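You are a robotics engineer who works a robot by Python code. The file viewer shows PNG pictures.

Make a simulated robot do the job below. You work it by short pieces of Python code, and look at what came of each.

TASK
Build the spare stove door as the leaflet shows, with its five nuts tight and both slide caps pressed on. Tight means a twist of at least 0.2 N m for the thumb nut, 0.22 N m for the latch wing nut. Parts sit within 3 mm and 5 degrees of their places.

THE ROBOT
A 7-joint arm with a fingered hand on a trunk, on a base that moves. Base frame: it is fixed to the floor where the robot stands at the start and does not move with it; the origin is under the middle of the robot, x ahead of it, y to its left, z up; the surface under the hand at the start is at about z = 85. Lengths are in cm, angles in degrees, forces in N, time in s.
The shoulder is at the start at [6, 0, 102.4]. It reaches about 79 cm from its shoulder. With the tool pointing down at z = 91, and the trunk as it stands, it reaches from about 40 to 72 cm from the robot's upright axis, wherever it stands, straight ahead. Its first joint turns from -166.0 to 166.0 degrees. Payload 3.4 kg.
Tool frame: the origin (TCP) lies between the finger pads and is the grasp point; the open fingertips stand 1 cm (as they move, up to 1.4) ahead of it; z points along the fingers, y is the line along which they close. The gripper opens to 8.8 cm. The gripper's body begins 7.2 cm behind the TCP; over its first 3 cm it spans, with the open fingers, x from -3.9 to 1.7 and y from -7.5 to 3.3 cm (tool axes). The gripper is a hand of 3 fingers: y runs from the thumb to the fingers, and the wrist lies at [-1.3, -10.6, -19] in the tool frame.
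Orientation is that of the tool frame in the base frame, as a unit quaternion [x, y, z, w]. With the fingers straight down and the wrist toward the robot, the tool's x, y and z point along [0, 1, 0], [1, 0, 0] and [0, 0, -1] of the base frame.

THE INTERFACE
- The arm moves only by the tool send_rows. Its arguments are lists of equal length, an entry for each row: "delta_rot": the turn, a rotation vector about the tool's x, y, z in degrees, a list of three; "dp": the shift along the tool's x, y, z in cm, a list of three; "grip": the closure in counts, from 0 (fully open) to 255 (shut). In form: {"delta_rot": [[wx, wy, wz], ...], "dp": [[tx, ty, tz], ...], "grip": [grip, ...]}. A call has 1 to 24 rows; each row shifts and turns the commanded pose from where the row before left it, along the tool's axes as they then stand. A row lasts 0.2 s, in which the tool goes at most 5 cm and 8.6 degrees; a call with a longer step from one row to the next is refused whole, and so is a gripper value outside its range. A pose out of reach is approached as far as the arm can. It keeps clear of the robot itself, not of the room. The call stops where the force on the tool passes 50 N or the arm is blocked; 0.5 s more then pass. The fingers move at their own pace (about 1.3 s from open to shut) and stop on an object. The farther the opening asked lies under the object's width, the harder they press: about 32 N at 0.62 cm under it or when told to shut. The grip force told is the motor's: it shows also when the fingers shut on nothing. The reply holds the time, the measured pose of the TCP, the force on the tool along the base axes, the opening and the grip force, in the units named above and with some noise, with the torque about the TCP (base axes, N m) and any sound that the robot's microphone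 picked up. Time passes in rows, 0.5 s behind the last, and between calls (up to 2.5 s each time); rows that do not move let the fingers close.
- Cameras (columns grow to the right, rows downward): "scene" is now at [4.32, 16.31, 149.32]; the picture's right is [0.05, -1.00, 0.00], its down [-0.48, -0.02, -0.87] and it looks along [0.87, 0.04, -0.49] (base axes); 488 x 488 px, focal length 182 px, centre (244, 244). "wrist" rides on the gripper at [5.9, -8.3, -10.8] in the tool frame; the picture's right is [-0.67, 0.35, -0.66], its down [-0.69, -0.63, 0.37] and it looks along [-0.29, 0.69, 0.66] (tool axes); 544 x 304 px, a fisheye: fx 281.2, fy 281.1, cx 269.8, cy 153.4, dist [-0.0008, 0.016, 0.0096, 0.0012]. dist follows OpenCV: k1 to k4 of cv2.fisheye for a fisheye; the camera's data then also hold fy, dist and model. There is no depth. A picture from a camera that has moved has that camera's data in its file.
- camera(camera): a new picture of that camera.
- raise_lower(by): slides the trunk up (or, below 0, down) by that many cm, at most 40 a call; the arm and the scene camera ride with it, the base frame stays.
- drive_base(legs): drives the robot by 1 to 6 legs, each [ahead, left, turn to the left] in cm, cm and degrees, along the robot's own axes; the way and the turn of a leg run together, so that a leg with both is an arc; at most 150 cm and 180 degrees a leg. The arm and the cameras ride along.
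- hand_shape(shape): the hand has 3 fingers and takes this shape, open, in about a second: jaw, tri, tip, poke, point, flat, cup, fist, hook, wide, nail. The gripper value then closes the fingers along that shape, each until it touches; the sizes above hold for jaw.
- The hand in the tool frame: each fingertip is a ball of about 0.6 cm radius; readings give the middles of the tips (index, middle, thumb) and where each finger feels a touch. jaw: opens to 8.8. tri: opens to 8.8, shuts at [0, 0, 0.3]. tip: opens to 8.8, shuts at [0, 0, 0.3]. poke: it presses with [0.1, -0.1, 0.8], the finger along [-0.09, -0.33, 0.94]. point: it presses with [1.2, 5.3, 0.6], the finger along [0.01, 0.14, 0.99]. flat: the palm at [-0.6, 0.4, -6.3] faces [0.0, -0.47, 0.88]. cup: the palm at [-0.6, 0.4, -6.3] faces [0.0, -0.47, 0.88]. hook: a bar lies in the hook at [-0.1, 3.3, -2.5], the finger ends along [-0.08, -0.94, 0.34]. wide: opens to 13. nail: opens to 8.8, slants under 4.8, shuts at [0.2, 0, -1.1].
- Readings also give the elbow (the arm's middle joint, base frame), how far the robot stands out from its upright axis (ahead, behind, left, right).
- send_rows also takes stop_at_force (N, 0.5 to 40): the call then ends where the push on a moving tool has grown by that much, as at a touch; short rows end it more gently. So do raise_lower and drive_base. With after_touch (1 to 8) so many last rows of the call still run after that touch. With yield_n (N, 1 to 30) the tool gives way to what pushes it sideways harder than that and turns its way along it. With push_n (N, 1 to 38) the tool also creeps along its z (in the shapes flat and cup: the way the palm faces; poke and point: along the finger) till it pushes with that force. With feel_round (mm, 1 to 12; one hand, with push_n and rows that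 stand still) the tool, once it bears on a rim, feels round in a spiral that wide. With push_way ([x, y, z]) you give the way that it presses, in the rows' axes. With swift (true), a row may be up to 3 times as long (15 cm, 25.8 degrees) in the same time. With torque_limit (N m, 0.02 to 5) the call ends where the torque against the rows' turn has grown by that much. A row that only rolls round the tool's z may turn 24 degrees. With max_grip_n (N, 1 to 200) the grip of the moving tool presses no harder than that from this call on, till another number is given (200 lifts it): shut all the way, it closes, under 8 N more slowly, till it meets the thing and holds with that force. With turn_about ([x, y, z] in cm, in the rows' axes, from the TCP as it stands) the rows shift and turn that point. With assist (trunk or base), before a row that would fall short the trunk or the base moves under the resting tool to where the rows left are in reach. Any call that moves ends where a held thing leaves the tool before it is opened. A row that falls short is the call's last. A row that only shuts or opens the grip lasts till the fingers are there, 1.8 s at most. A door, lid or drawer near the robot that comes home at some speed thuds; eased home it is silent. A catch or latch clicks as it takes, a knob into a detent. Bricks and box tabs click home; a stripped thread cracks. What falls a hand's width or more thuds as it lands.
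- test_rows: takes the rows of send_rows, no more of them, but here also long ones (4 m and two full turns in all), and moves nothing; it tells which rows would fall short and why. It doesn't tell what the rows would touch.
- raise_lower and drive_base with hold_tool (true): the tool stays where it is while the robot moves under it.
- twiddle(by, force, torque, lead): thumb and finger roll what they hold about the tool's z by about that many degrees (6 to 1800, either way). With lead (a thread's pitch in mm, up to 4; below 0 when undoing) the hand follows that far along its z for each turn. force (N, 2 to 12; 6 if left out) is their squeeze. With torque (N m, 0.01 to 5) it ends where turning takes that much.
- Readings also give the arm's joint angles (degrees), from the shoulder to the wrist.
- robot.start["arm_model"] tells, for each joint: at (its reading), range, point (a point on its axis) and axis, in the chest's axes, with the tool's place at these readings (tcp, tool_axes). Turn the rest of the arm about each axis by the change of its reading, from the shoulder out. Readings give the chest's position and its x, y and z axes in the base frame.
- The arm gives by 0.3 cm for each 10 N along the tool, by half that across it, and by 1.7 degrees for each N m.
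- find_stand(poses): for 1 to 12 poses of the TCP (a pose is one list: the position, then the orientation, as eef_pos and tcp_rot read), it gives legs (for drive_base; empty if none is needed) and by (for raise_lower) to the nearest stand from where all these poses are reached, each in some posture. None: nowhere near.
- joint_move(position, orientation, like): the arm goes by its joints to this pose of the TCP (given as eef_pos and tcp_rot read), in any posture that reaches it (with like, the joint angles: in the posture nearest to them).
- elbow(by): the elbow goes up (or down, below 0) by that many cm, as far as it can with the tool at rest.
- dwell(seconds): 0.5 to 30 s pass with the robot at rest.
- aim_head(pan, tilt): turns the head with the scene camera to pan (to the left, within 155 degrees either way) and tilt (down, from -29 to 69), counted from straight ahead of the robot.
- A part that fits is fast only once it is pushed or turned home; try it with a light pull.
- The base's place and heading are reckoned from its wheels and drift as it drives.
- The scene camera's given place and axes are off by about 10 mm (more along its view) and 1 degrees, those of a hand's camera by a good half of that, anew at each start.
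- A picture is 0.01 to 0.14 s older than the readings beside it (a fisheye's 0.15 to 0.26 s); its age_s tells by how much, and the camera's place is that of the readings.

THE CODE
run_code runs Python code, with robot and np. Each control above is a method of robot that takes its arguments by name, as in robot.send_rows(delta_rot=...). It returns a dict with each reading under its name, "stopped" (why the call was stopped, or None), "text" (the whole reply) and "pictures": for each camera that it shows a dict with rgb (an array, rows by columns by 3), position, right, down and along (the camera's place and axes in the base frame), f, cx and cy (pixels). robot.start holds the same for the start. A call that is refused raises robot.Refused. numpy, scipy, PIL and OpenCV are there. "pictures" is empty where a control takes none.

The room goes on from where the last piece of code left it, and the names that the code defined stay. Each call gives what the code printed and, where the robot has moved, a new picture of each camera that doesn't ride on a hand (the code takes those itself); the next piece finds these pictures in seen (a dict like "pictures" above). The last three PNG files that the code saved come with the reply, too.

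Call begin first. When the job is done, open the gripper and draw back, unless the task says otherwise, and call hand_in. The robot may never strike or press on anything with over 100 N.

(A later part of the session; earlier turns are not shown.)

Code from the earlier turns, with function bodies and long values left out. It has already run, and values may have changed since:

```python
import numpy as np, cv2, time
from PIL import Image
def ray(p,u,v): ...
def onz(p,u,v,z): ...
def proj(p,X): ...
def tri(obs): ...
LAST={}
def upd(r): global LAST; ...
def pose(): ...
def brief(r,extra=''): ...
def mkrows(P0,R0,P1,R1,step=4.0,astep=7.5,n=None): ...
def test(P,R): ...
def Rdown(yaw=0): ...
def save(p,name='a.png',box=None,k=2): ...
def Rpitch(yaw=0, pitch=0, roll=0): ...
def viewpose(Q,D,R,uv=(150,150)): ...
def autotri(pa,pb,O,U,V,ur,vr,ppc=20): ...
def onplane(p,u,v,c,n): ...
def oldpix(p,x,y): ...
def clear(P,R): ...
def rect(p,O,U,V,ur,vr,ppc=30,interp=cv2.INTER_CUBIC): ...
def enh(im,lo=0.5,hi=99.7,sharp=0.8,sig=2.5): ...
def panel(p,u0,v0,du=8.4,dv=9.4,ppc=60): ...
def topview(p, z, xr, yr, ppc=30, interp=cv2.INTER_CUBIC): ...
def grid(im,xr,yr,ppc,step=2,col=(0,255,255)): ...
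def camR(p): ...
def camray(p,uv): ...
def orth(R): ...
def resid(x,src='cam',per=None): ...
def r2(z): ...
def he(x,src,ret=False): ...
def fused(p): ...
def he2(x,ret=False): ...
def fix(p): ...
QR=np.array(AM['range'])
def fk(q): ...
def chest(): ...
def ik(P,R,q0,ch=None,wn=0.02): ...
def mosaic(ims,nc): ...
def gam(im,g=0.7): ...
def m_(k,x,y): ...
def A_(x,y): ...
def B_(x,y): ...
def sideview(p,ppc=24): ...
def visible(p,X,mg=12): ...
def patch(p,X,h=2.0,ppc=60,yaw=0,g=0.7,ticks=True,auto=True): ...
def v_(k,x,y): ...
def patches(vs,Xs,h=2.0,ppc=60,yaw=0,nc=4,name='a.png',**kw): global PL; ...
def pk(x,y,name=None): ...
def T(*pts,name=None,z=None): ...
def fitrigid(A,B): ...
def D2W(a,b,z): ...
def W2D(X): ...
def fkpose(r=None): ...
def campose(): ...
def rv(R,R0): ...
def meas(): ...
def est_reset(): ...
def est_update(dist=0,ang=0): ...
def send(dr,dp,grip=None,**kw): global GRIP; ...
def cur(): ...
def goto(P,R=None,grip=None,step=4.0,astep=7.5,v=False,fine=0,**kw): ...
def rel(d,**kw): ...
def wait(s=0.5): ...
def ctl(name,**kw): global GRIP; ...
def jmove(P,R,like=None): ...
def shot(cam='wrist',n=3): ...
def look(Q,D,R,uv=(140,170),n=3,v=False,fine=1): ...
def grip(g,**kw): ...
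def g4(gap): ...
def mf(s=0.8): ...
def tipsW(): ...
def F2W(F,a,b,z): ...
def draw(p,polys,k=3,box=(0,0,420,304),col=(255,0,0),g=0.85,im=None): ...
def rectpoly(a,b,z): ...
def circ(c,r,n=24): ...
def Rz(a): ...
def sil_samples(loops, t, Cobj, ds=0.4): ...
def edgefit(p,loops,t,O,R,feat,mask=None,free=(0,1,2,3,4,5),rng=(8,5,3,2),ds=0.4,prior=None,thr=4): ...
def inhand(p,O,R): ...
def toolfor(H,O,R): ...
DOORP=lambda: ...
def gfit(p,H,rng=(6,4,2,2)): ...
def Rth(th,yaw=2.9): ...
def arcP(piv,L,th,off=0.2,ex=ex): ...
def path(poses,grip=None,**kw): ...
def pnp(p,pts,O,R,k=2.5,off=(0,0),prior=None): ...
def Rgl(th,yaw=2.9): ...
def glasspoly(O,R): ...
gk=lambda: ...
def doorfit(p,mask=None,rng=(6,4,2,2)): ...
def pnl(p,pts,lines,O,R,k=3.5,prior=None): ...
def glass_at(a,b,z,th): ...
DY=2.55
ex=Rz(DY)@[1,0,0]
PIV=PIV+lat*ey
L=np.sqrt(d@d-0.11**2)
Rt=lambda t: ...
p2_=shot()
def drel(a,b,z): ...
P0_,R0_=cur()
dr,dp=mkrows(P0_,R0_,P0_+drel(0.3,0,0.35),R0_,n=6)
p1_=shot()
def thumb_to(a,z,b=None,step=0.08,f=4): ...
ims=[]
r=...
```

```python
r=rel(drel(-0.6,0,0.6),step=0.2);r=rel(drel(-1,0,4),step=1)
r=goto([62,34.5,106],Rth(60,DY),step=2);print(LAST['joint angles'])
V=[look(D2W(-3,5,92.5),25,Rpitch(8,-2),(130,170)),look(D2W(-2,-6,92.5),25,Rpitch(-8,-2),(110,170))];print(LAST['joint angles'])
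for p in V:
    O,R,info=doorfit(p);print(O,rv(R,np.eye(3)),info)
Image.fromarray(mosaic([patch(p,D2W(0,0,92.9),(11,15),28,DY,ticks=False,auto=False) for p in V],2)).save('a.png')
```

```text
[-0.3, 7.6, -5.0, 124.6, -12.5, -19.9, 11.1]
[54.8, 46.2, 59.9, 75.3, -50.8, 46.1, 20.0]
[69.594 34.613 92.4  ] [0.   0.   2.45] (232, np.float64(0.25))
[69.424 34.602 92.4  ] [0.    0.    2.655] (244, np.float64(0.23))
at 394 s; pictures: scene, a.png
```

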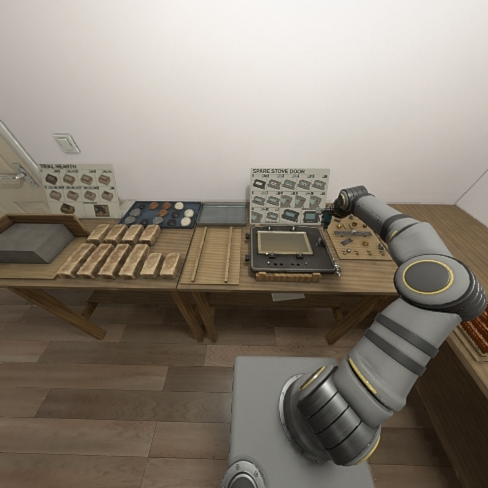

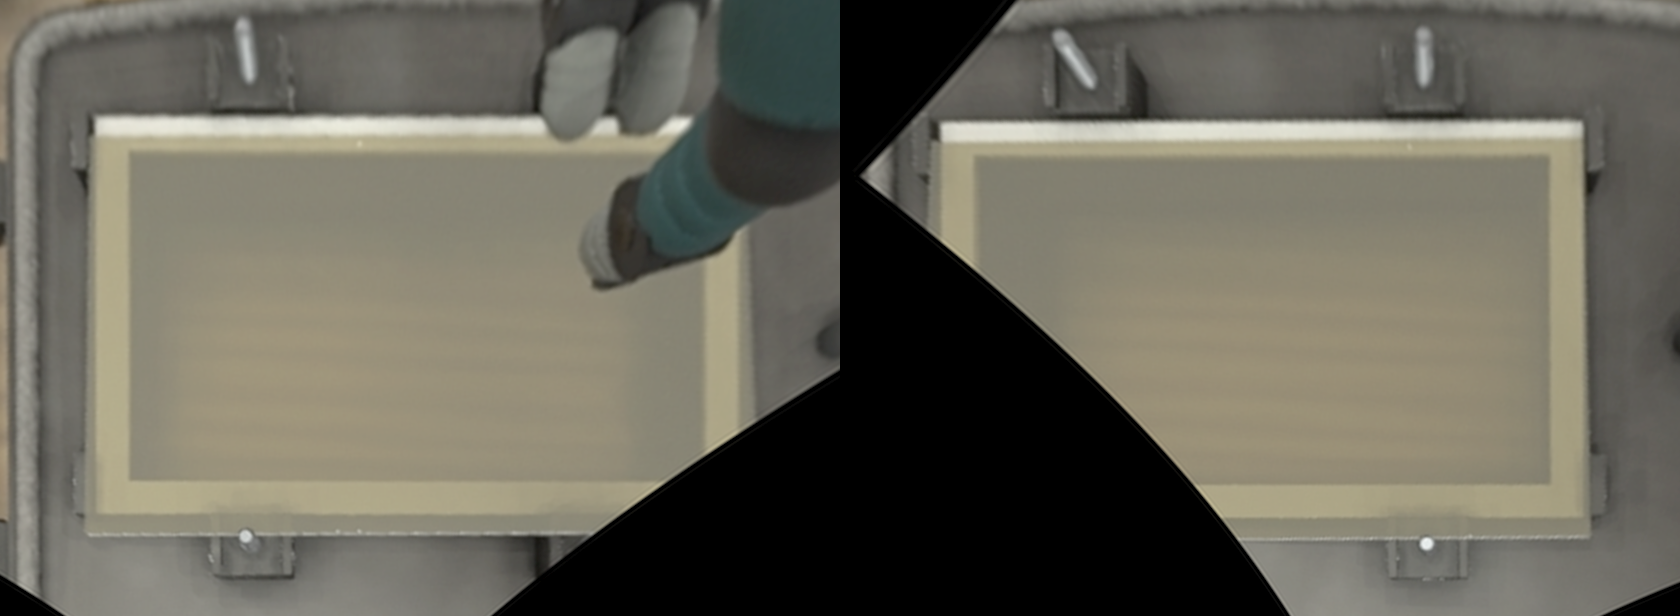

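```python
DO=np.array([69.58,34.6]);DY=2.55
Rp=Rth(55,DY);Pp=D2W(-9.4,0,92.87)-Rp@[0,-2.2,0.25]
q,e1,e2=ik(Pp+[0,0,8],Rp,[0,20,0,120,0,-30,0]);r=jmove(Pp+[0,0,8],Rp,q)
r=grip(165)
r=goto(Pp+[0,0,1.5],step=1.5,fine=1);r=thumb_to(-9.4,92.87,0,step=0.3)
ims=[shot()]
r=thumb_to(-7.75,92.87,f=4.5,step=0.08);ims.append(shot())
Image.fromarray(mosaic([draw(p,[],k=2) for p in ims],2)).save('a.png')
```

```text
jm eef_pos=[61.93, 34.37, 102.34] tcp_rot=[0.659, 0.689, 0.218, 0.208] ft_force=[-0.4, 1.6, 0.4] torque=[-0.02, -0.01, -0.03] finger_gap=1.55 finger_force=0.1   
[6.4, 13.6, 1.6, 128.9, -7.4, -34.7, 4.4]
(-9.4, 92.87) [-9.38 -0.   92.86] [-0.03, 0.02, -0.08] None
(-7.75, 92.87) [-7.8   0.09 92.92] [-0.82, -0.18, -1.42] [None, None, [-0.01, -1.69, 0.08]]
at 407 s; pictures: scene, a.png
```

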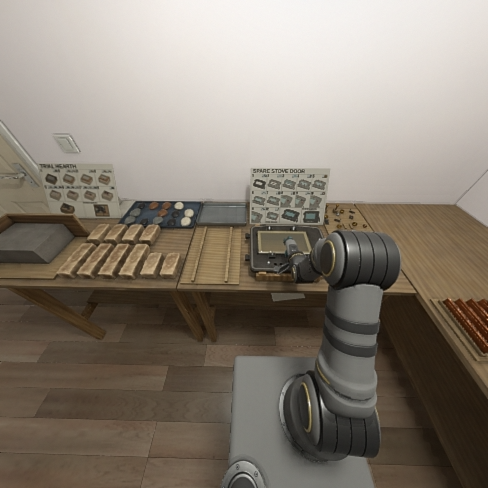

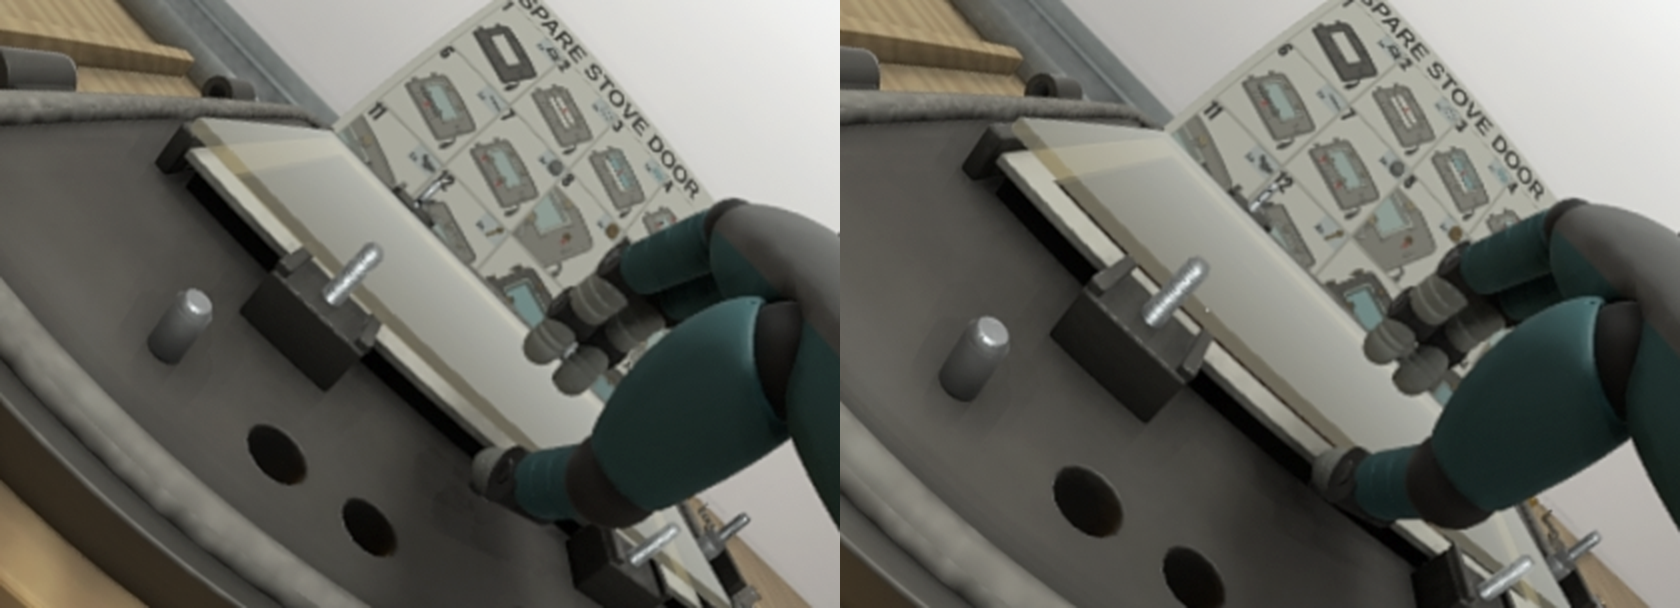

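```python
ims=[]
for i in range(5):
    r=rel(drel(0.1,0,0),step=0.05);f=mf(0.6);print(W2D(tipsW()[2]),f)
    if f[0]<-2.3: break
ims.append(shot())
for i in range(3):
    r=rel(drel(-0.05,0,-0.17),step=0.05);f=mf(0.6);print(W2D(tipsW()[2]),f,LAST.get('touch'))
ims.append(shot())
Image.fromarray(mosaic([draw(p,[],k=2) for p in ims],2)).save('a.png')
```

```text
[-7.75  0.02 92.73] [-0.49 -0.02 -1.67]
[-7.64  0.08 92.93] [-0.75 -0.35 -1.87]
[-7.6   0.03 92.78] [-1.22  0.01 -1.03]
[-7.54 -0.   92.85] [-2.22  0.12 -0.86]
[-7.28  0.01 92.83] [-3.67 -0.54  0.01]
[-7.3   0.01 92.67] [-5.61 -0.26  2.35] [None, None, [0.04, -2.02, 0.6]]
[-7.43  0.06 92.46] [-4.45 -0.41  2.43] [None, None, [0.01, -2.01, 0.52]]
[-7.55  0.01 92.32] [-3.45  0.05  0.09] [None, None, [0.01, -1.85, 0.54]]
at 419 s; pictures: scene, a.png
```

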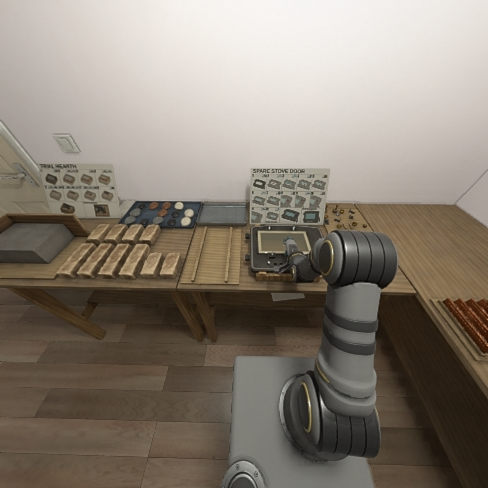

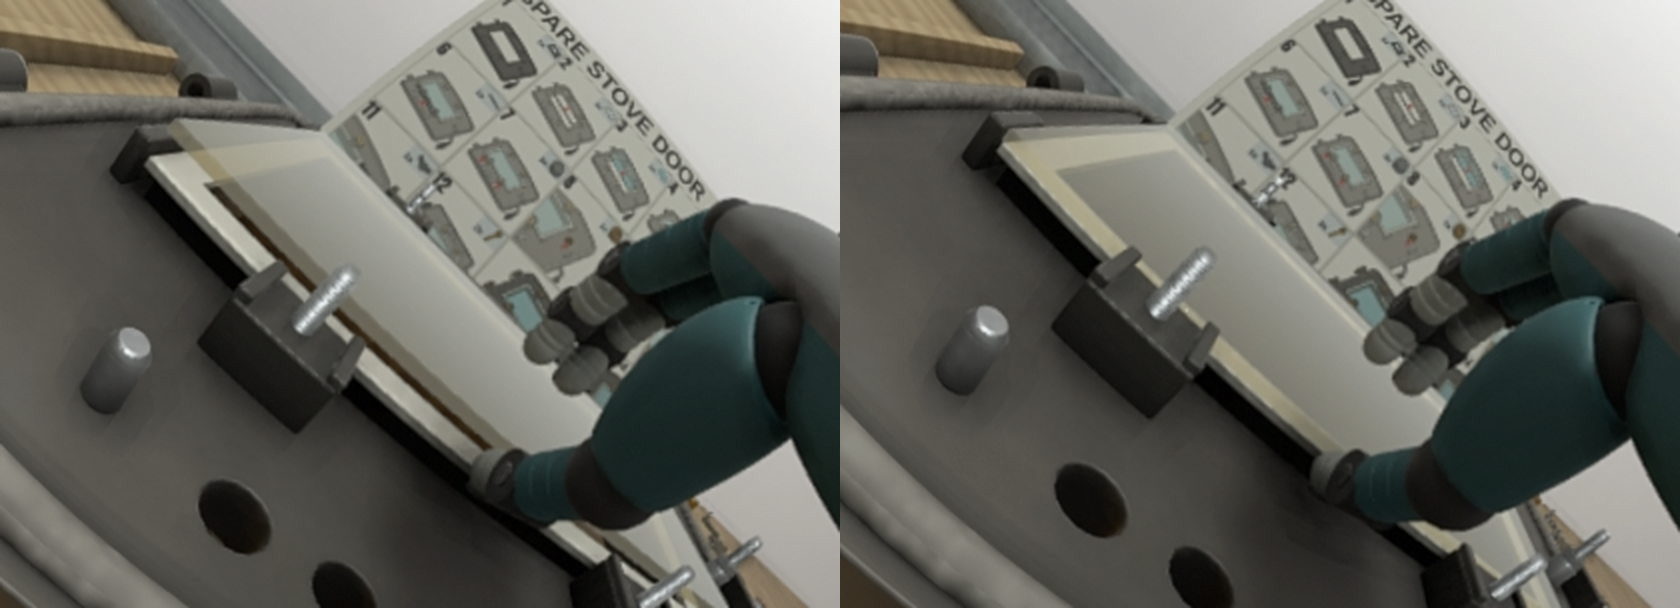

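```python
r=rel(drel(-1.2,0,0.1),step=0.15);wait(0.5);pa=shot();r=rel(drel(-0.5,0,5),step=1)
r=goto(D2W(-10,-9,98),Rth(55,DY),step=2);wait(0.5);pb=shot()
r=goto([64,34.5,106],Rth(60,DY),step=2)
q,e1,e2=ik([64,34.5,106],Rdown(0),[0,20,0,90,0,40,0]);r=jmove([64,34.5,106],Rdown(0),q)
V=[look(D2W(-3,5,92.5),25,Rpitch(8,-2),(130,170)),look(D2W(-2,-6,92.5),25,Rpitch(-8,-2),(110,170))];print(LAST['joint angles'])
Image.fromarray(mosaic([patch(p,D2W(0,0,92.6),(11,15),28,DY,ticks=False,auto=False) for p in V]+[draw(p,[],k=2) for p in(pa,pb)],2)).save('a.png')
```

```text
jm eef_pos=[64.08, 34.48, 105.94] tcp_rot=[0.708, 0.706, 0.001, 0.0] ft_force=[0.4, 0.0, -0.6] torque=[-0.03, -0.02, 0.0] finger_gap=3.18 finger_force=0.1   
[4.8, 19.7, 2.3, 92.0, -1.7, 31.3, 1.3]
[17.2, 32.2, -1.5, 75.5, 7.8, 37.7, -11.9]
at 435 s; pictures: scene, a.png
```

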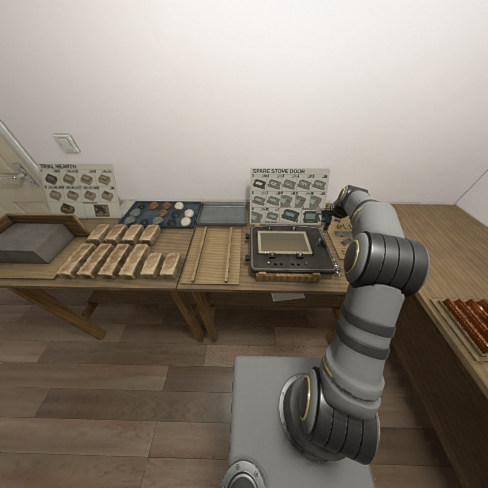

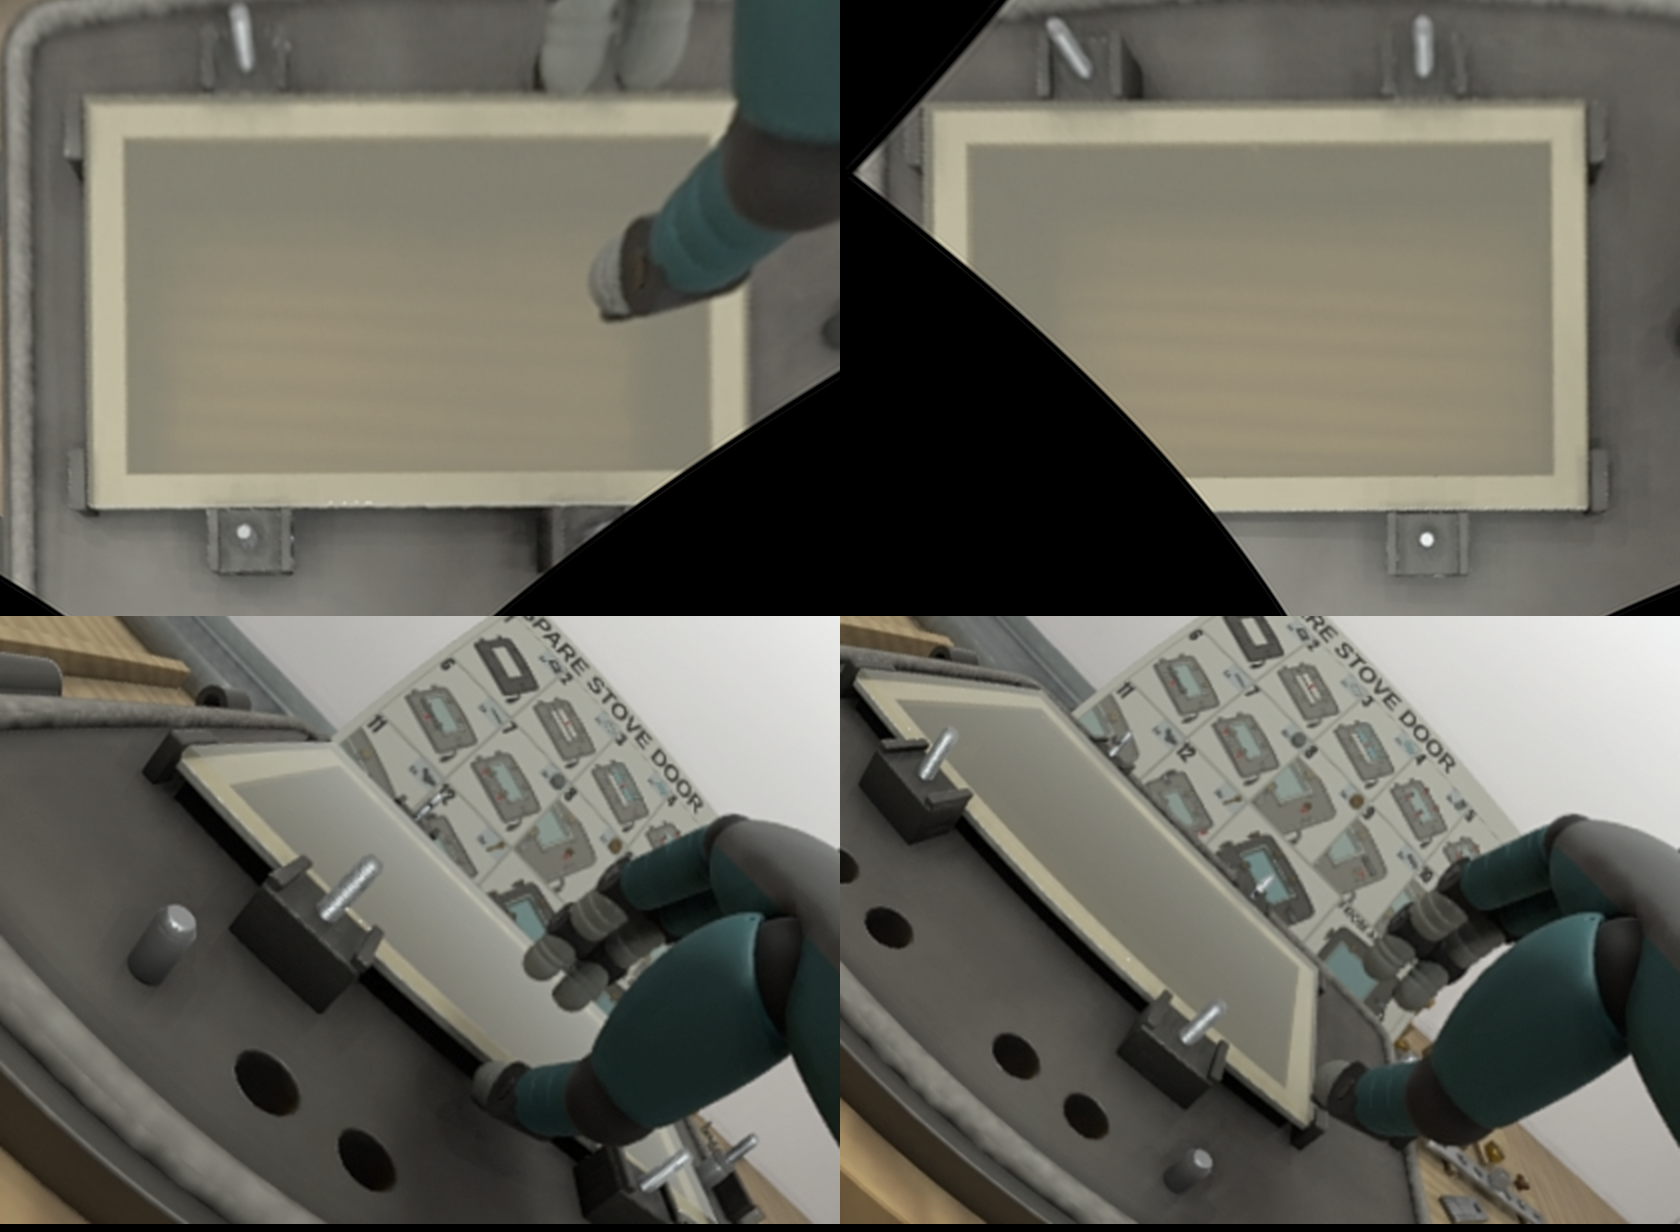

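```python
r=goto([58,30,110],Rdown(0))
r=ctl('raise_lower',by=-2)
def drive_to(x,y,h=None,**kw):
    X,Y,Hd=LAST['robot x, y, heading'];c,s=np.cos(np.radians(Hd)),np.sin(np.radians(Hd));dx,dy=x-X,y-Y
    legs=[[c*dx+s*dy,-s*dx+c*dy,0]]
    if h is not None and abs(h-Hd)>0.3: legs.append([0,0,h-Hd])
    r=ctl('drive_base',legs=[[float(v) for v in l] for l in legs],**kw);print('base',r['robot x, y, heading'],r.get('stopped'));return r
r=drive_to(22,13,2.7);r=ctl('aim_head',pan=-10,tilt=65);sc=shot('scene')
save(sc,'a.png',k=2.2)
```

```text
base [22.0, 13.57, 3.0] None
at 440 s; pictures: scene, a.png
```

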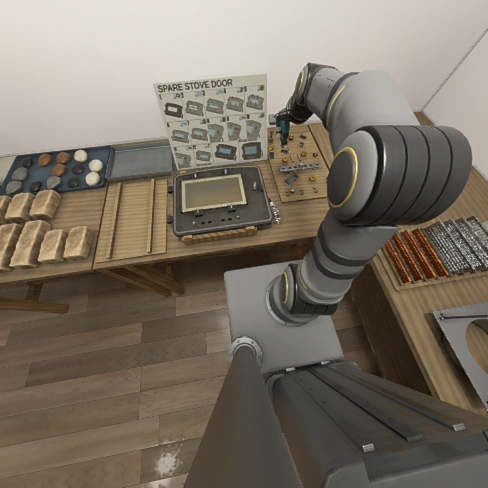

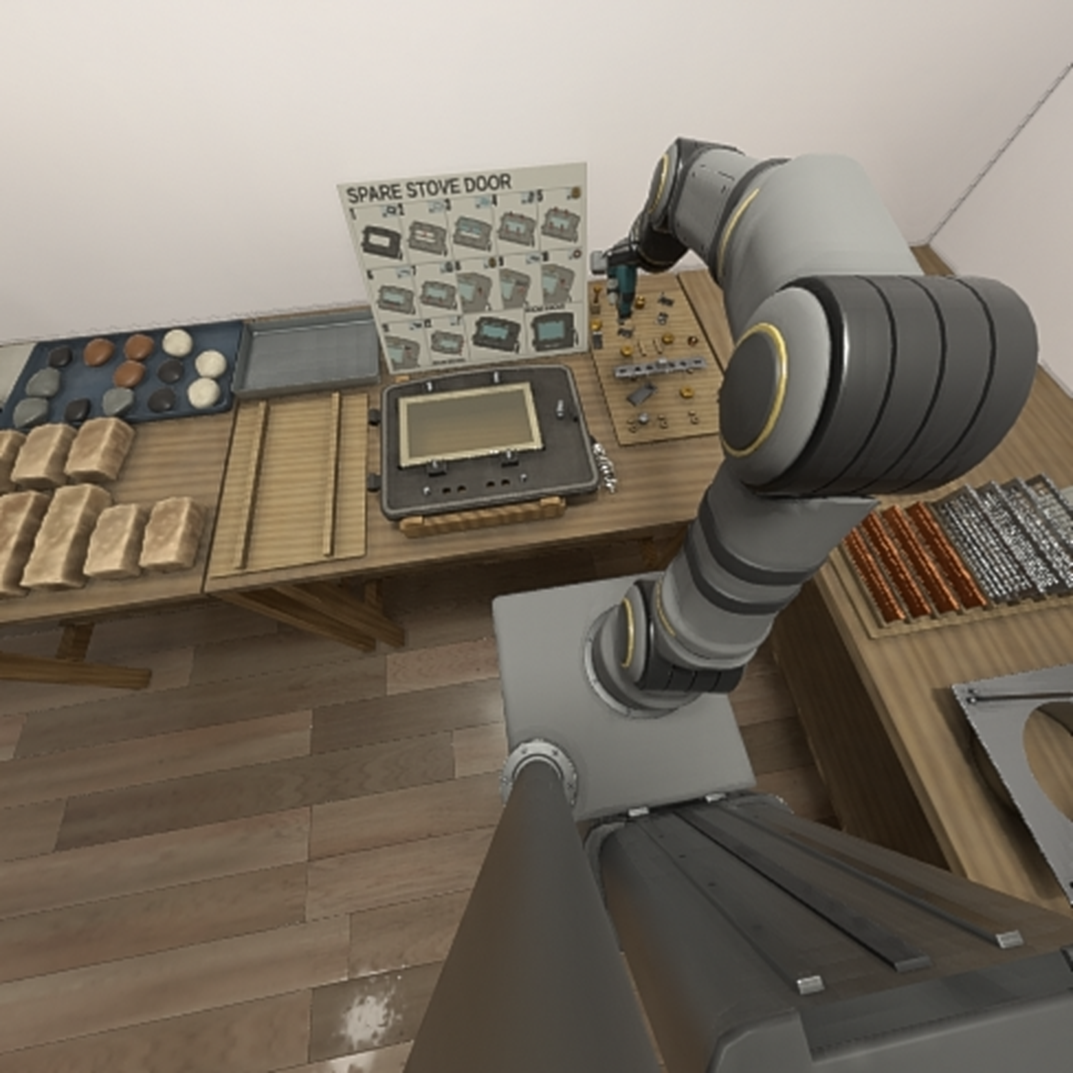

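```python
cz=LAST['chest position'][2];print(cz)
for b in(0,2):
    print(onz(sc,493/2.2,600/2.2,cz-16.5+b).round(1),onz(sc,630/2.2,578/2.2,cz-16.5+b).round(1),onz(sc,505/2.2,556/2.2,85.2+b).round(1),onz(sc,640/2.2,531/2.2,85.2+b).round(1))
r=drive_to(29.3,13.3)
r=ctl('aim_head',pan=-15,tilt=50)
SV=[]
for Q,yaw,pit,D,uv in [((95,3,86),-15,0,22,(140,160)),((102,0,86),-12,10,23,(140,160)),((101,-8,86),-22,12,23,(140,160)),((92,-9,86),-25,0,22,(140,160)),((97,-4,86),-50,0,24,(140,130)),((78,-2,86),-20,-3,23,(140,160)),((78,-11,86),-25,-3,23,(140,160))]:
    p=look(Q,D,Rpitch(yaw,pit),uv)
    if p: SV.append(p);print(p['P'].round(1),LAST['joint angles'])
save(mosaic([p['rgb'][:,:320] for p in SV],3),'a.png',k=1.7)
```

```text
107.85
[39.1 32.4 91.4] [39.9 11.5 91.4] [48.5 30.2 85.2] [50.2  6.  85.2]
[38.5 32.3 93.4] [39.3 12.  93.4] [47.7 30.1 87.2] [49.4  6.6 87.2]
base [29.25, 12.92, 2.7] None
[92.2 -3.2 94.4] [17.9, 41.4, -4.1, 77.0, 9.5, 25.0, -9.6]
[97.6 -5.9 94.9] [25.2, 50.3, 4.1, 64.8, 11.9, 18.8, -18.9]
[ 95.3 -12.9  94.8] [27.6, 49.5, -1.1, 67.4, 13.1, 14.4, -14.3]
[ 88.2 -14.6  94.4] [29.7, 42.9, -4.3, 74.5, 12.0, 26.0, -13.2]
[88.3 -6.8 95.2] [-5.9, 42.1, -35.5, 82.3, 3.2, 30.6, 35.1]
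[74.7 -7.9 95.4] [37.6, 14.1, 2.4, 115.9, 22.1, 17.9, -31.9]
[ 74.2 -16.7  95.4] [45.4, 22.7, 0.5, 103.7, 24.2, 22.6, -36.9]
at 464 s; pictures: scene, a.png
```

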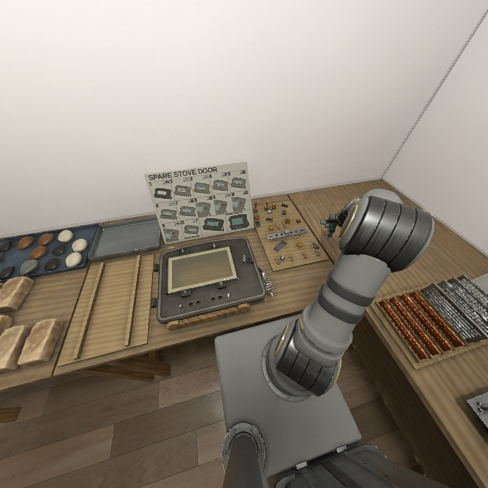

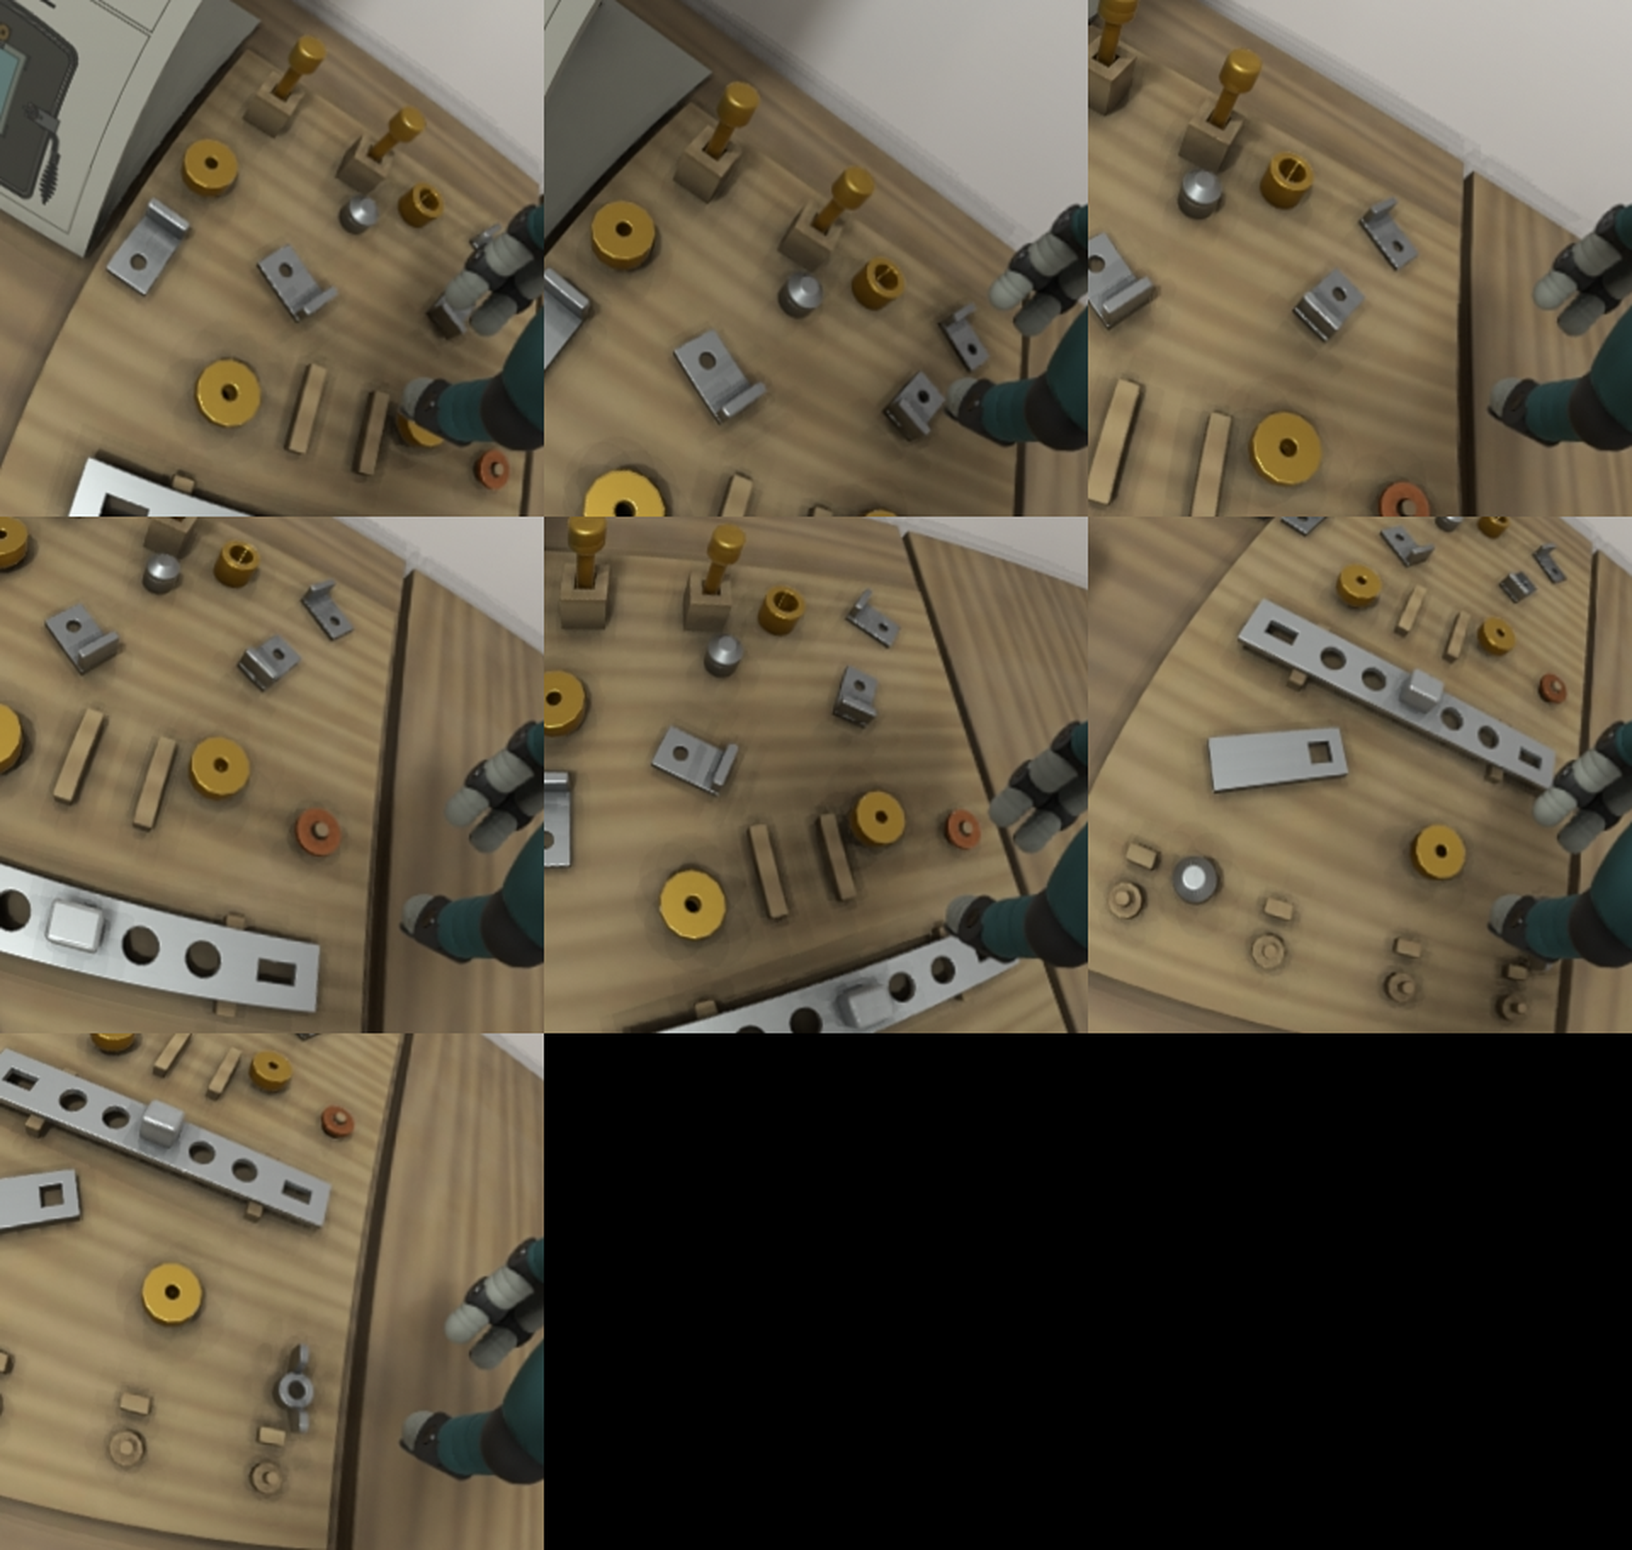

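```python
print(patches(SV,[(94,6.6,86.1),(96.3,0,86.1),(100,-9.6,86.1),(105.6,-11.7,86.1)],h=2.8,ppc=65,yaw=0,nc=4,name='a.png',g=0.9))
```

```text
[[0], [1, 2, 4, 0], [2, 1, 3, 4], [2, 3, 4, 5]]
at 464 s; pictures: a.png
```

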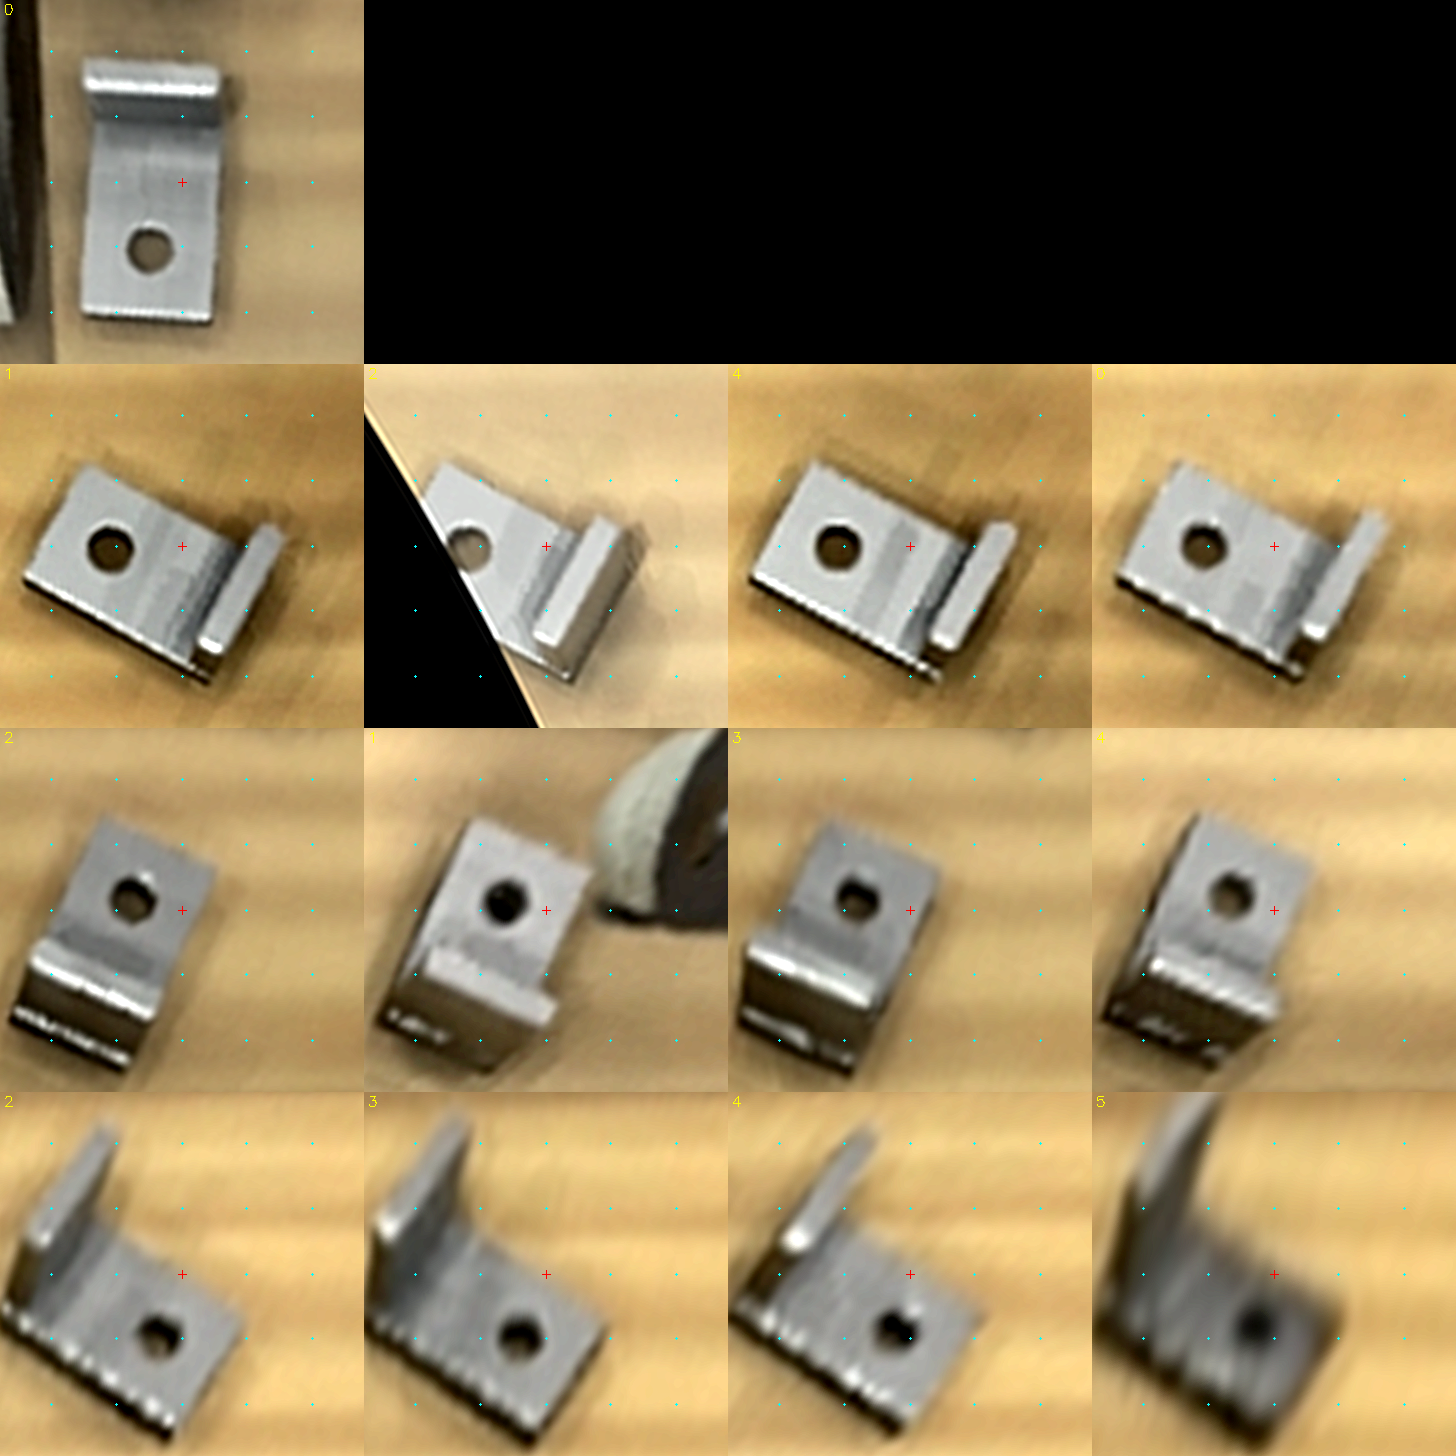

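```python
hc=dict(A=[(150,249)],B=[(110,550),(468,548),(837,547),(1204,547)],C=[(132,900),(506,902),(857,902),(1232,896)],D=[(157,1338),(520,1338),(896,1329)])
for n in 'BCD': print(n,T(*hc[n]))
print('tabtop',T((209,643),(547,636),(943,638),(1315,628)),T((38,1236),(388,1224),(797,1240)))
CL={n:(T(*hc[n],z=86.1)[0],y) for n,y in zip('ABCD',(-3,-117.8,154.5,55))};print(CL)
CH=1.35
def clippoly(O,R):
    base=np.array([[1.8,-1,0],[-1,-1,0],[-1,1,0],[1.8,1,0],[1.8,-1,0]]);tab=np.array([[1.8,-1,CH],[2.2,-1,CH],[2.2,1,CH],[1.8,1,CH],[1.8,-1,CH]])
    L=[base,tab,circ([0,0,0],.35)]+[np.array([[1.8,s,0],[1.8,s,CH]]) for s in(-1,1)]+[np.array([[2.2,s,CH],[2.2,s,-.25],[-1,s,-.25]]) for s in(-1,1)]
    return [O+l@R.T for l in L]
def zoom(p,X,polys=(),h=30,k=7,col=(255,0,0),g=0.85):
    u,v=np.round(proj(p,X)).astype(int);return draw(p,polys,k=k,box=(u-h,v-h,u+h,v+h),col=col,g=g)
ims=[]
for n,ks in zip('ABCD',([0,4],[1,4],[2,1],[2,4])):
    for k in ks: ims.append(zoom(SV[k],CL[n][0]+Rz(CL[n][1])@[.6,0,.4],clippoly(CL[n][0],Rz(CL[n][1])),h=34,k=6))
Image.fromarray(mosaic(ims,4)).save('a.png')
```

```text
B (array([96.14,  1.13, 86.35]), [[-0.1, -0.3], [0.1, -0.0], [0.3, 0.3], [-0.1, -0.1]])
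C (array([99.94, -8.76, 86.4 ]), [[0.2, 0.1], [-0.4, -0.3], [0.5, -0.6], [0.0, 0.8]])
D (array([104.48, -11.27,  86.28]), [[0.4, -0.2], [0.3, -0.4], [-0.5, 0.7]])
tabtop (array([94.37, -0.25, 87.4 ]), [[0.3, -0.2], [-0.1, -0.2], [0.2, 0.3], [-0.2, 0.0]]) (array([104.83,  -9.04,  87.41]), [[0.1, -0.2], [0.3, -0.2], [-0.3, 0.5]])
{'A': (array([92.96,  7.08, 86.1 ]), -3), 'B': (array([96.26,  1.12, 86.1 ]), -117.8), 'C': (array([100.15,  -8.89,  86.1 ]), 154.5), 'D': (array([104.65, -11.37,  86.1 ]), 55)}
at 464 s; pictures: a.png
```

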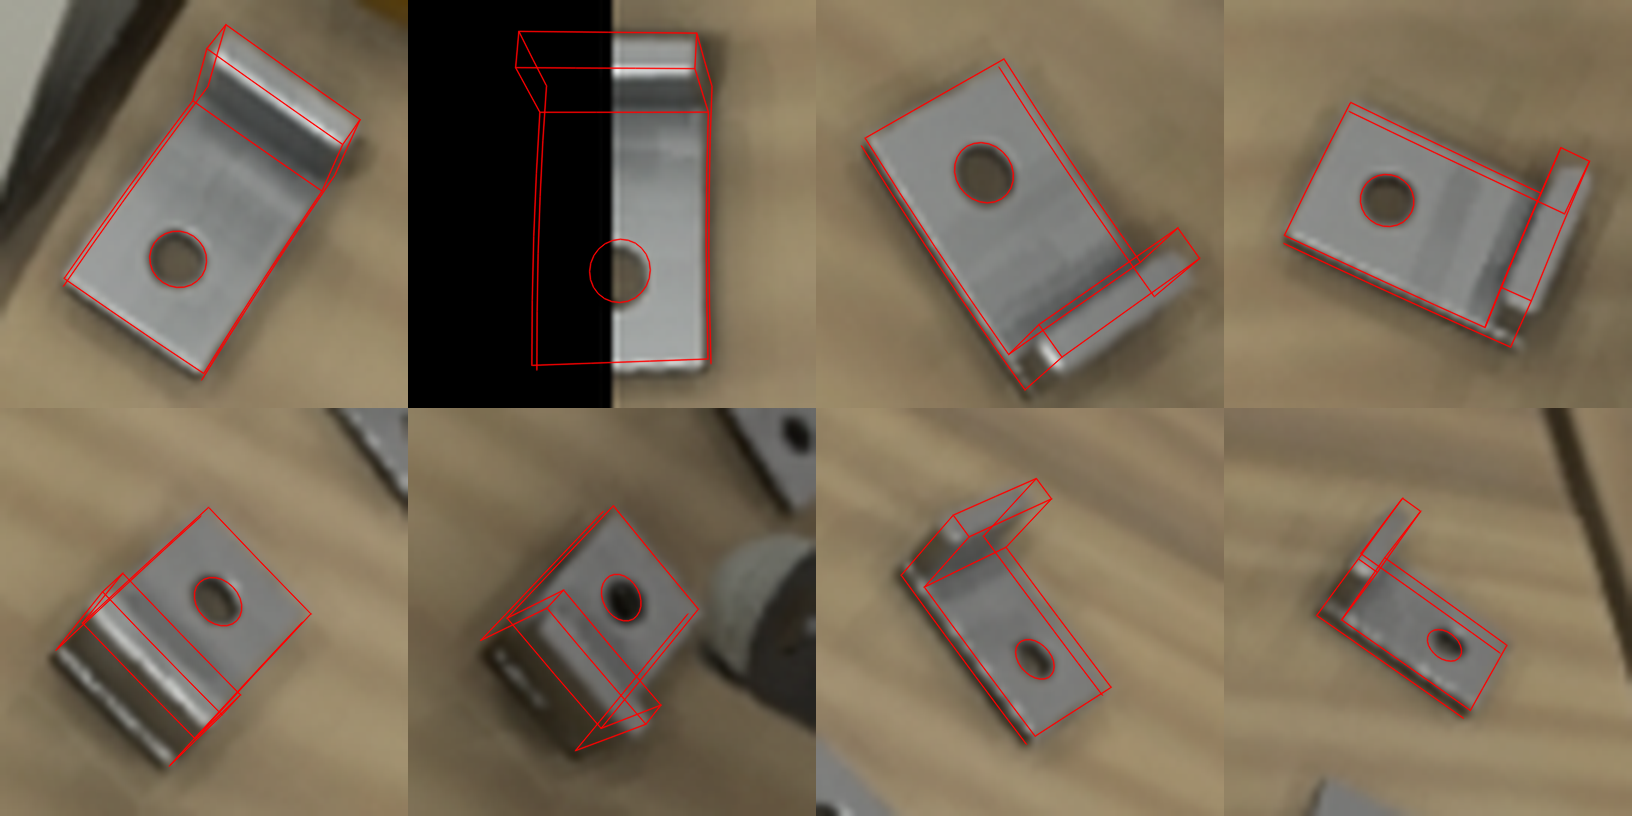

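```python
CH=1.1
CL={n:(T(*hc[n],z=86.3)[0],y) for n,y in zip('ABCD',(-3,-117.8,154.5,55))};print(CL)
def bestik(P,R,seeds=None,show=True,n=''):
    best=None
    seeds=seeds or [LAST['joint angles'],[0,30,0,90,0,40,0],[0,30,0,90,60,70,-100],[0,30,0,90,-60,70,100],[20,40,40,80,60,80,-120],[-20,40,-40,80,-60,80,120]]
    for s in seeds:
        q,e1,e2=ik(P,R,s,wn=0.01)
        mg=np.minimum(q-QR[:,0],QR[:,1]-q).min();c=(e1>0.05 or e2>0.2)*1000+e1*100+(q[5]<10)*100+max(0,25-mg)*3+abs(q[2])*.3+abs(q[6])*.1+abs(q[4])*.1
        if best is None or c<best[0]: best=(c,q,e1,e2)
    _,_,pts,_=fk(best[1]);c_,Rc_=chest()
    if show: print(n,best[1].round(0),'err',round(best[2],2),round(best[3],1),'elbow',(c_+Rc_@pts[3]).round(0),'wrist',(c_+Rc_@pts[5]).round(0))
    return best[1]
for n,a,b in[('FR',-6.4,-6),('FL',-6.4,6),('BR',6.4,-6),('BL',6.4,6)]:
    for yaw in(93,-87): bestik(D2W(a,b,95),Rdown(yaw),n=f'{n} {yaw}')
for n in 'ABC':
    O,y=CL[n];P=O+Rz(y)@[2,0,.85]
    for d in(90,-90): bestik(P,Rdown(y+d),n=f'{n} {y+d}')
```

```text
{'A': (array([92.88,  7.06, 86.3 ]), -3), 'B': (array([96.16,  1.13, 86.3 ]), -117.8), 'C': (array([100.  ,  -8.81,  86.3 ]), 154.5), 'D': (array([104.45, -11.27,  86.3 ]), 55)}
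FR 93 [  -3.    6.    2.  129.   49.   53. -117.] err 0.0 0.0 elbow [ 41.  14. 133.] wrist [ 65.  18. 114.]
FR -87 [-43.  17.  -2. 114. -27.  77. 144.] err 0.0 0.0 elbow [ 43.  21. 132.] wrist [ 62.  39. 114.]
FL 93 [ -17.   12.   10.  121.   51.   41. -101.] err 0.0 0.0 elbow [ 43.  17. 133.] wrist [ 65.  30. 114.]
FL -87 [-56.  34.  -5.  88. -19.  88. 147.] err 0.0 0.0 elbow [ 44.  28. 128.] wrist [ 61.  51. 114.]
BR 93 [  -6.   29.   -2.   96.   45.   61. -111.] err 0.0 0.0 elbow [ 51.  15. 129.] wrist [ 78.  18. 114.]
BR -87 [-39.  38. -11.  83. -26.  80. 128.] err 0.0 0.0 elbow [ 50.  25. 126.] wrist [ 74.  39. 114.]
BL 93 [-19.  34.  -0.  88.  45.  54. -97.] err 0.0 0.0 elbow [ 51.  20. 128.] wrist [ 78.  30. 114.]
BL -87 [-53.  58. -25.  51.  -9.  96. 126.] err 0.0 0.0 elbow [ 50.  32. 119.] wrist [ 74.  51. 114.]
A 87 [  18.   84.   -7.   14.   43.   84. -107.] err 2.0 8.4 elbow [ 61.   6. 107.] wrist [ 91.  -2. 106.]
A -93 [ -3.  84.  -9.  14. -28.  85. 100.] err 0.6 2.5 elbow [ 61.  15. 107.] wrist [ 93.  17. 106.]
B -27.799999999999997 [  4.  55. -17.  69.   3.  22.  19.] err 0.0 0.0 elbow [ 59.  12. 120.] wrist [ 85.   3. 106.]
B -207.8 [  20.   82.   19.   14.  -10.   96. -165.] err 5.82 24.5 elbow [ 61.   7. 108.] wrist [ 91.  -1. 109.]
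C 244.5 [ 12.  84.  -5.  14. -32.  77. 109.] err 3.83 15.8 elbow [ 61.   9. 107.] wrist [ 92.   4. 106.]
C 64.5 [ 31.  84.   7.  14.  31.  69. -98.] err 3.83 15.8 elbow [ 59.   1. 107.] wrist [ 86. -13. 106.]
at 464 s; pictures: none, as the robot has not moved
```

```python
r=ctl('hand_shape',shape='tip');r=grip(150)
r=goto([72,5,106],Rdown(0))
DV=[]
for Q,yaw,D,uv in[((-7,-5),60,21,(130,170)),((-7,6),93,21,(130,170)),((8,6),93,21,(130,170)),((8,-6),60,21,(130,170)),((3,-4),10,25,(130,170)),((7,0),-45,23,(130,170))]:
    p=look(D2W(*Q,93),D,Rdown(yaw),uv)
    if p:
        DV.append(p);O,R,info=doorfit(p,rng=(10,6,3,2));print(p['P'].round(1),LAST['joint angles'],O,rv(R,np.eye(3))[2],info)
print(patches(DV,[D2W(a,b,94.65) for a,b in[(-8.4,-6),(-8.4,6),(8.4,-6),(8.4,6)]],h=1.2,ppc=90,yaw=DY,nc=5,name='a.png'))
```

```text
[ 68.8  26.2 101. ] [12.4, -4.0, 15.0, 127.0, 47.1, 43.9, -85.6] [69.728 34.745 92.4  ] 2.7697406689711057 (279, np.float64(0.26))
[ 69.   40.9 100.9] [-1.3, 17.6, 24.8, 102.4, 34.5, 50.6, -85.5] [69.666 34.841 92.4  ] 3.0359067698320197 (111, np.float64(0.26))
[ 84.   41.6 100.9] [-8.0, 51.3, 18.5, 49.4, 21.9, 69.5, -77.6] [69.652 34.859 92.4  ] 2.969290448516476 (180, np.float64(0.25))
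[ 83.8  25.8 100.9] [10.8, 27.3, 14.8, 87.7, 32.0, 48.2, -74.1] [69.647 34.806 92.4  ] 2.684173833236867 (165, np.float64(0.26))
[ 72.6  23.7 104.6] [6.2, -11.0, 16.8, 126.3, 1.5, 27.2, 3.0] [69.686 34.769 92.4  ] 2.7060208359384754 (260, np.float64(0.25))
[ 71.4  30.5 102.8] [7.9, 12.8, 49.9, 108.8, -50.2, 71.2, 109.7] [69.656 34.69  92.4  ] 2.772691455917186 (106, np.float64(0.27))
[[0, 4], [1, 0], [3, 5, 4], [2, 5, 1, 3, 4]]
at 492 s; pictures: scene, a.png
```

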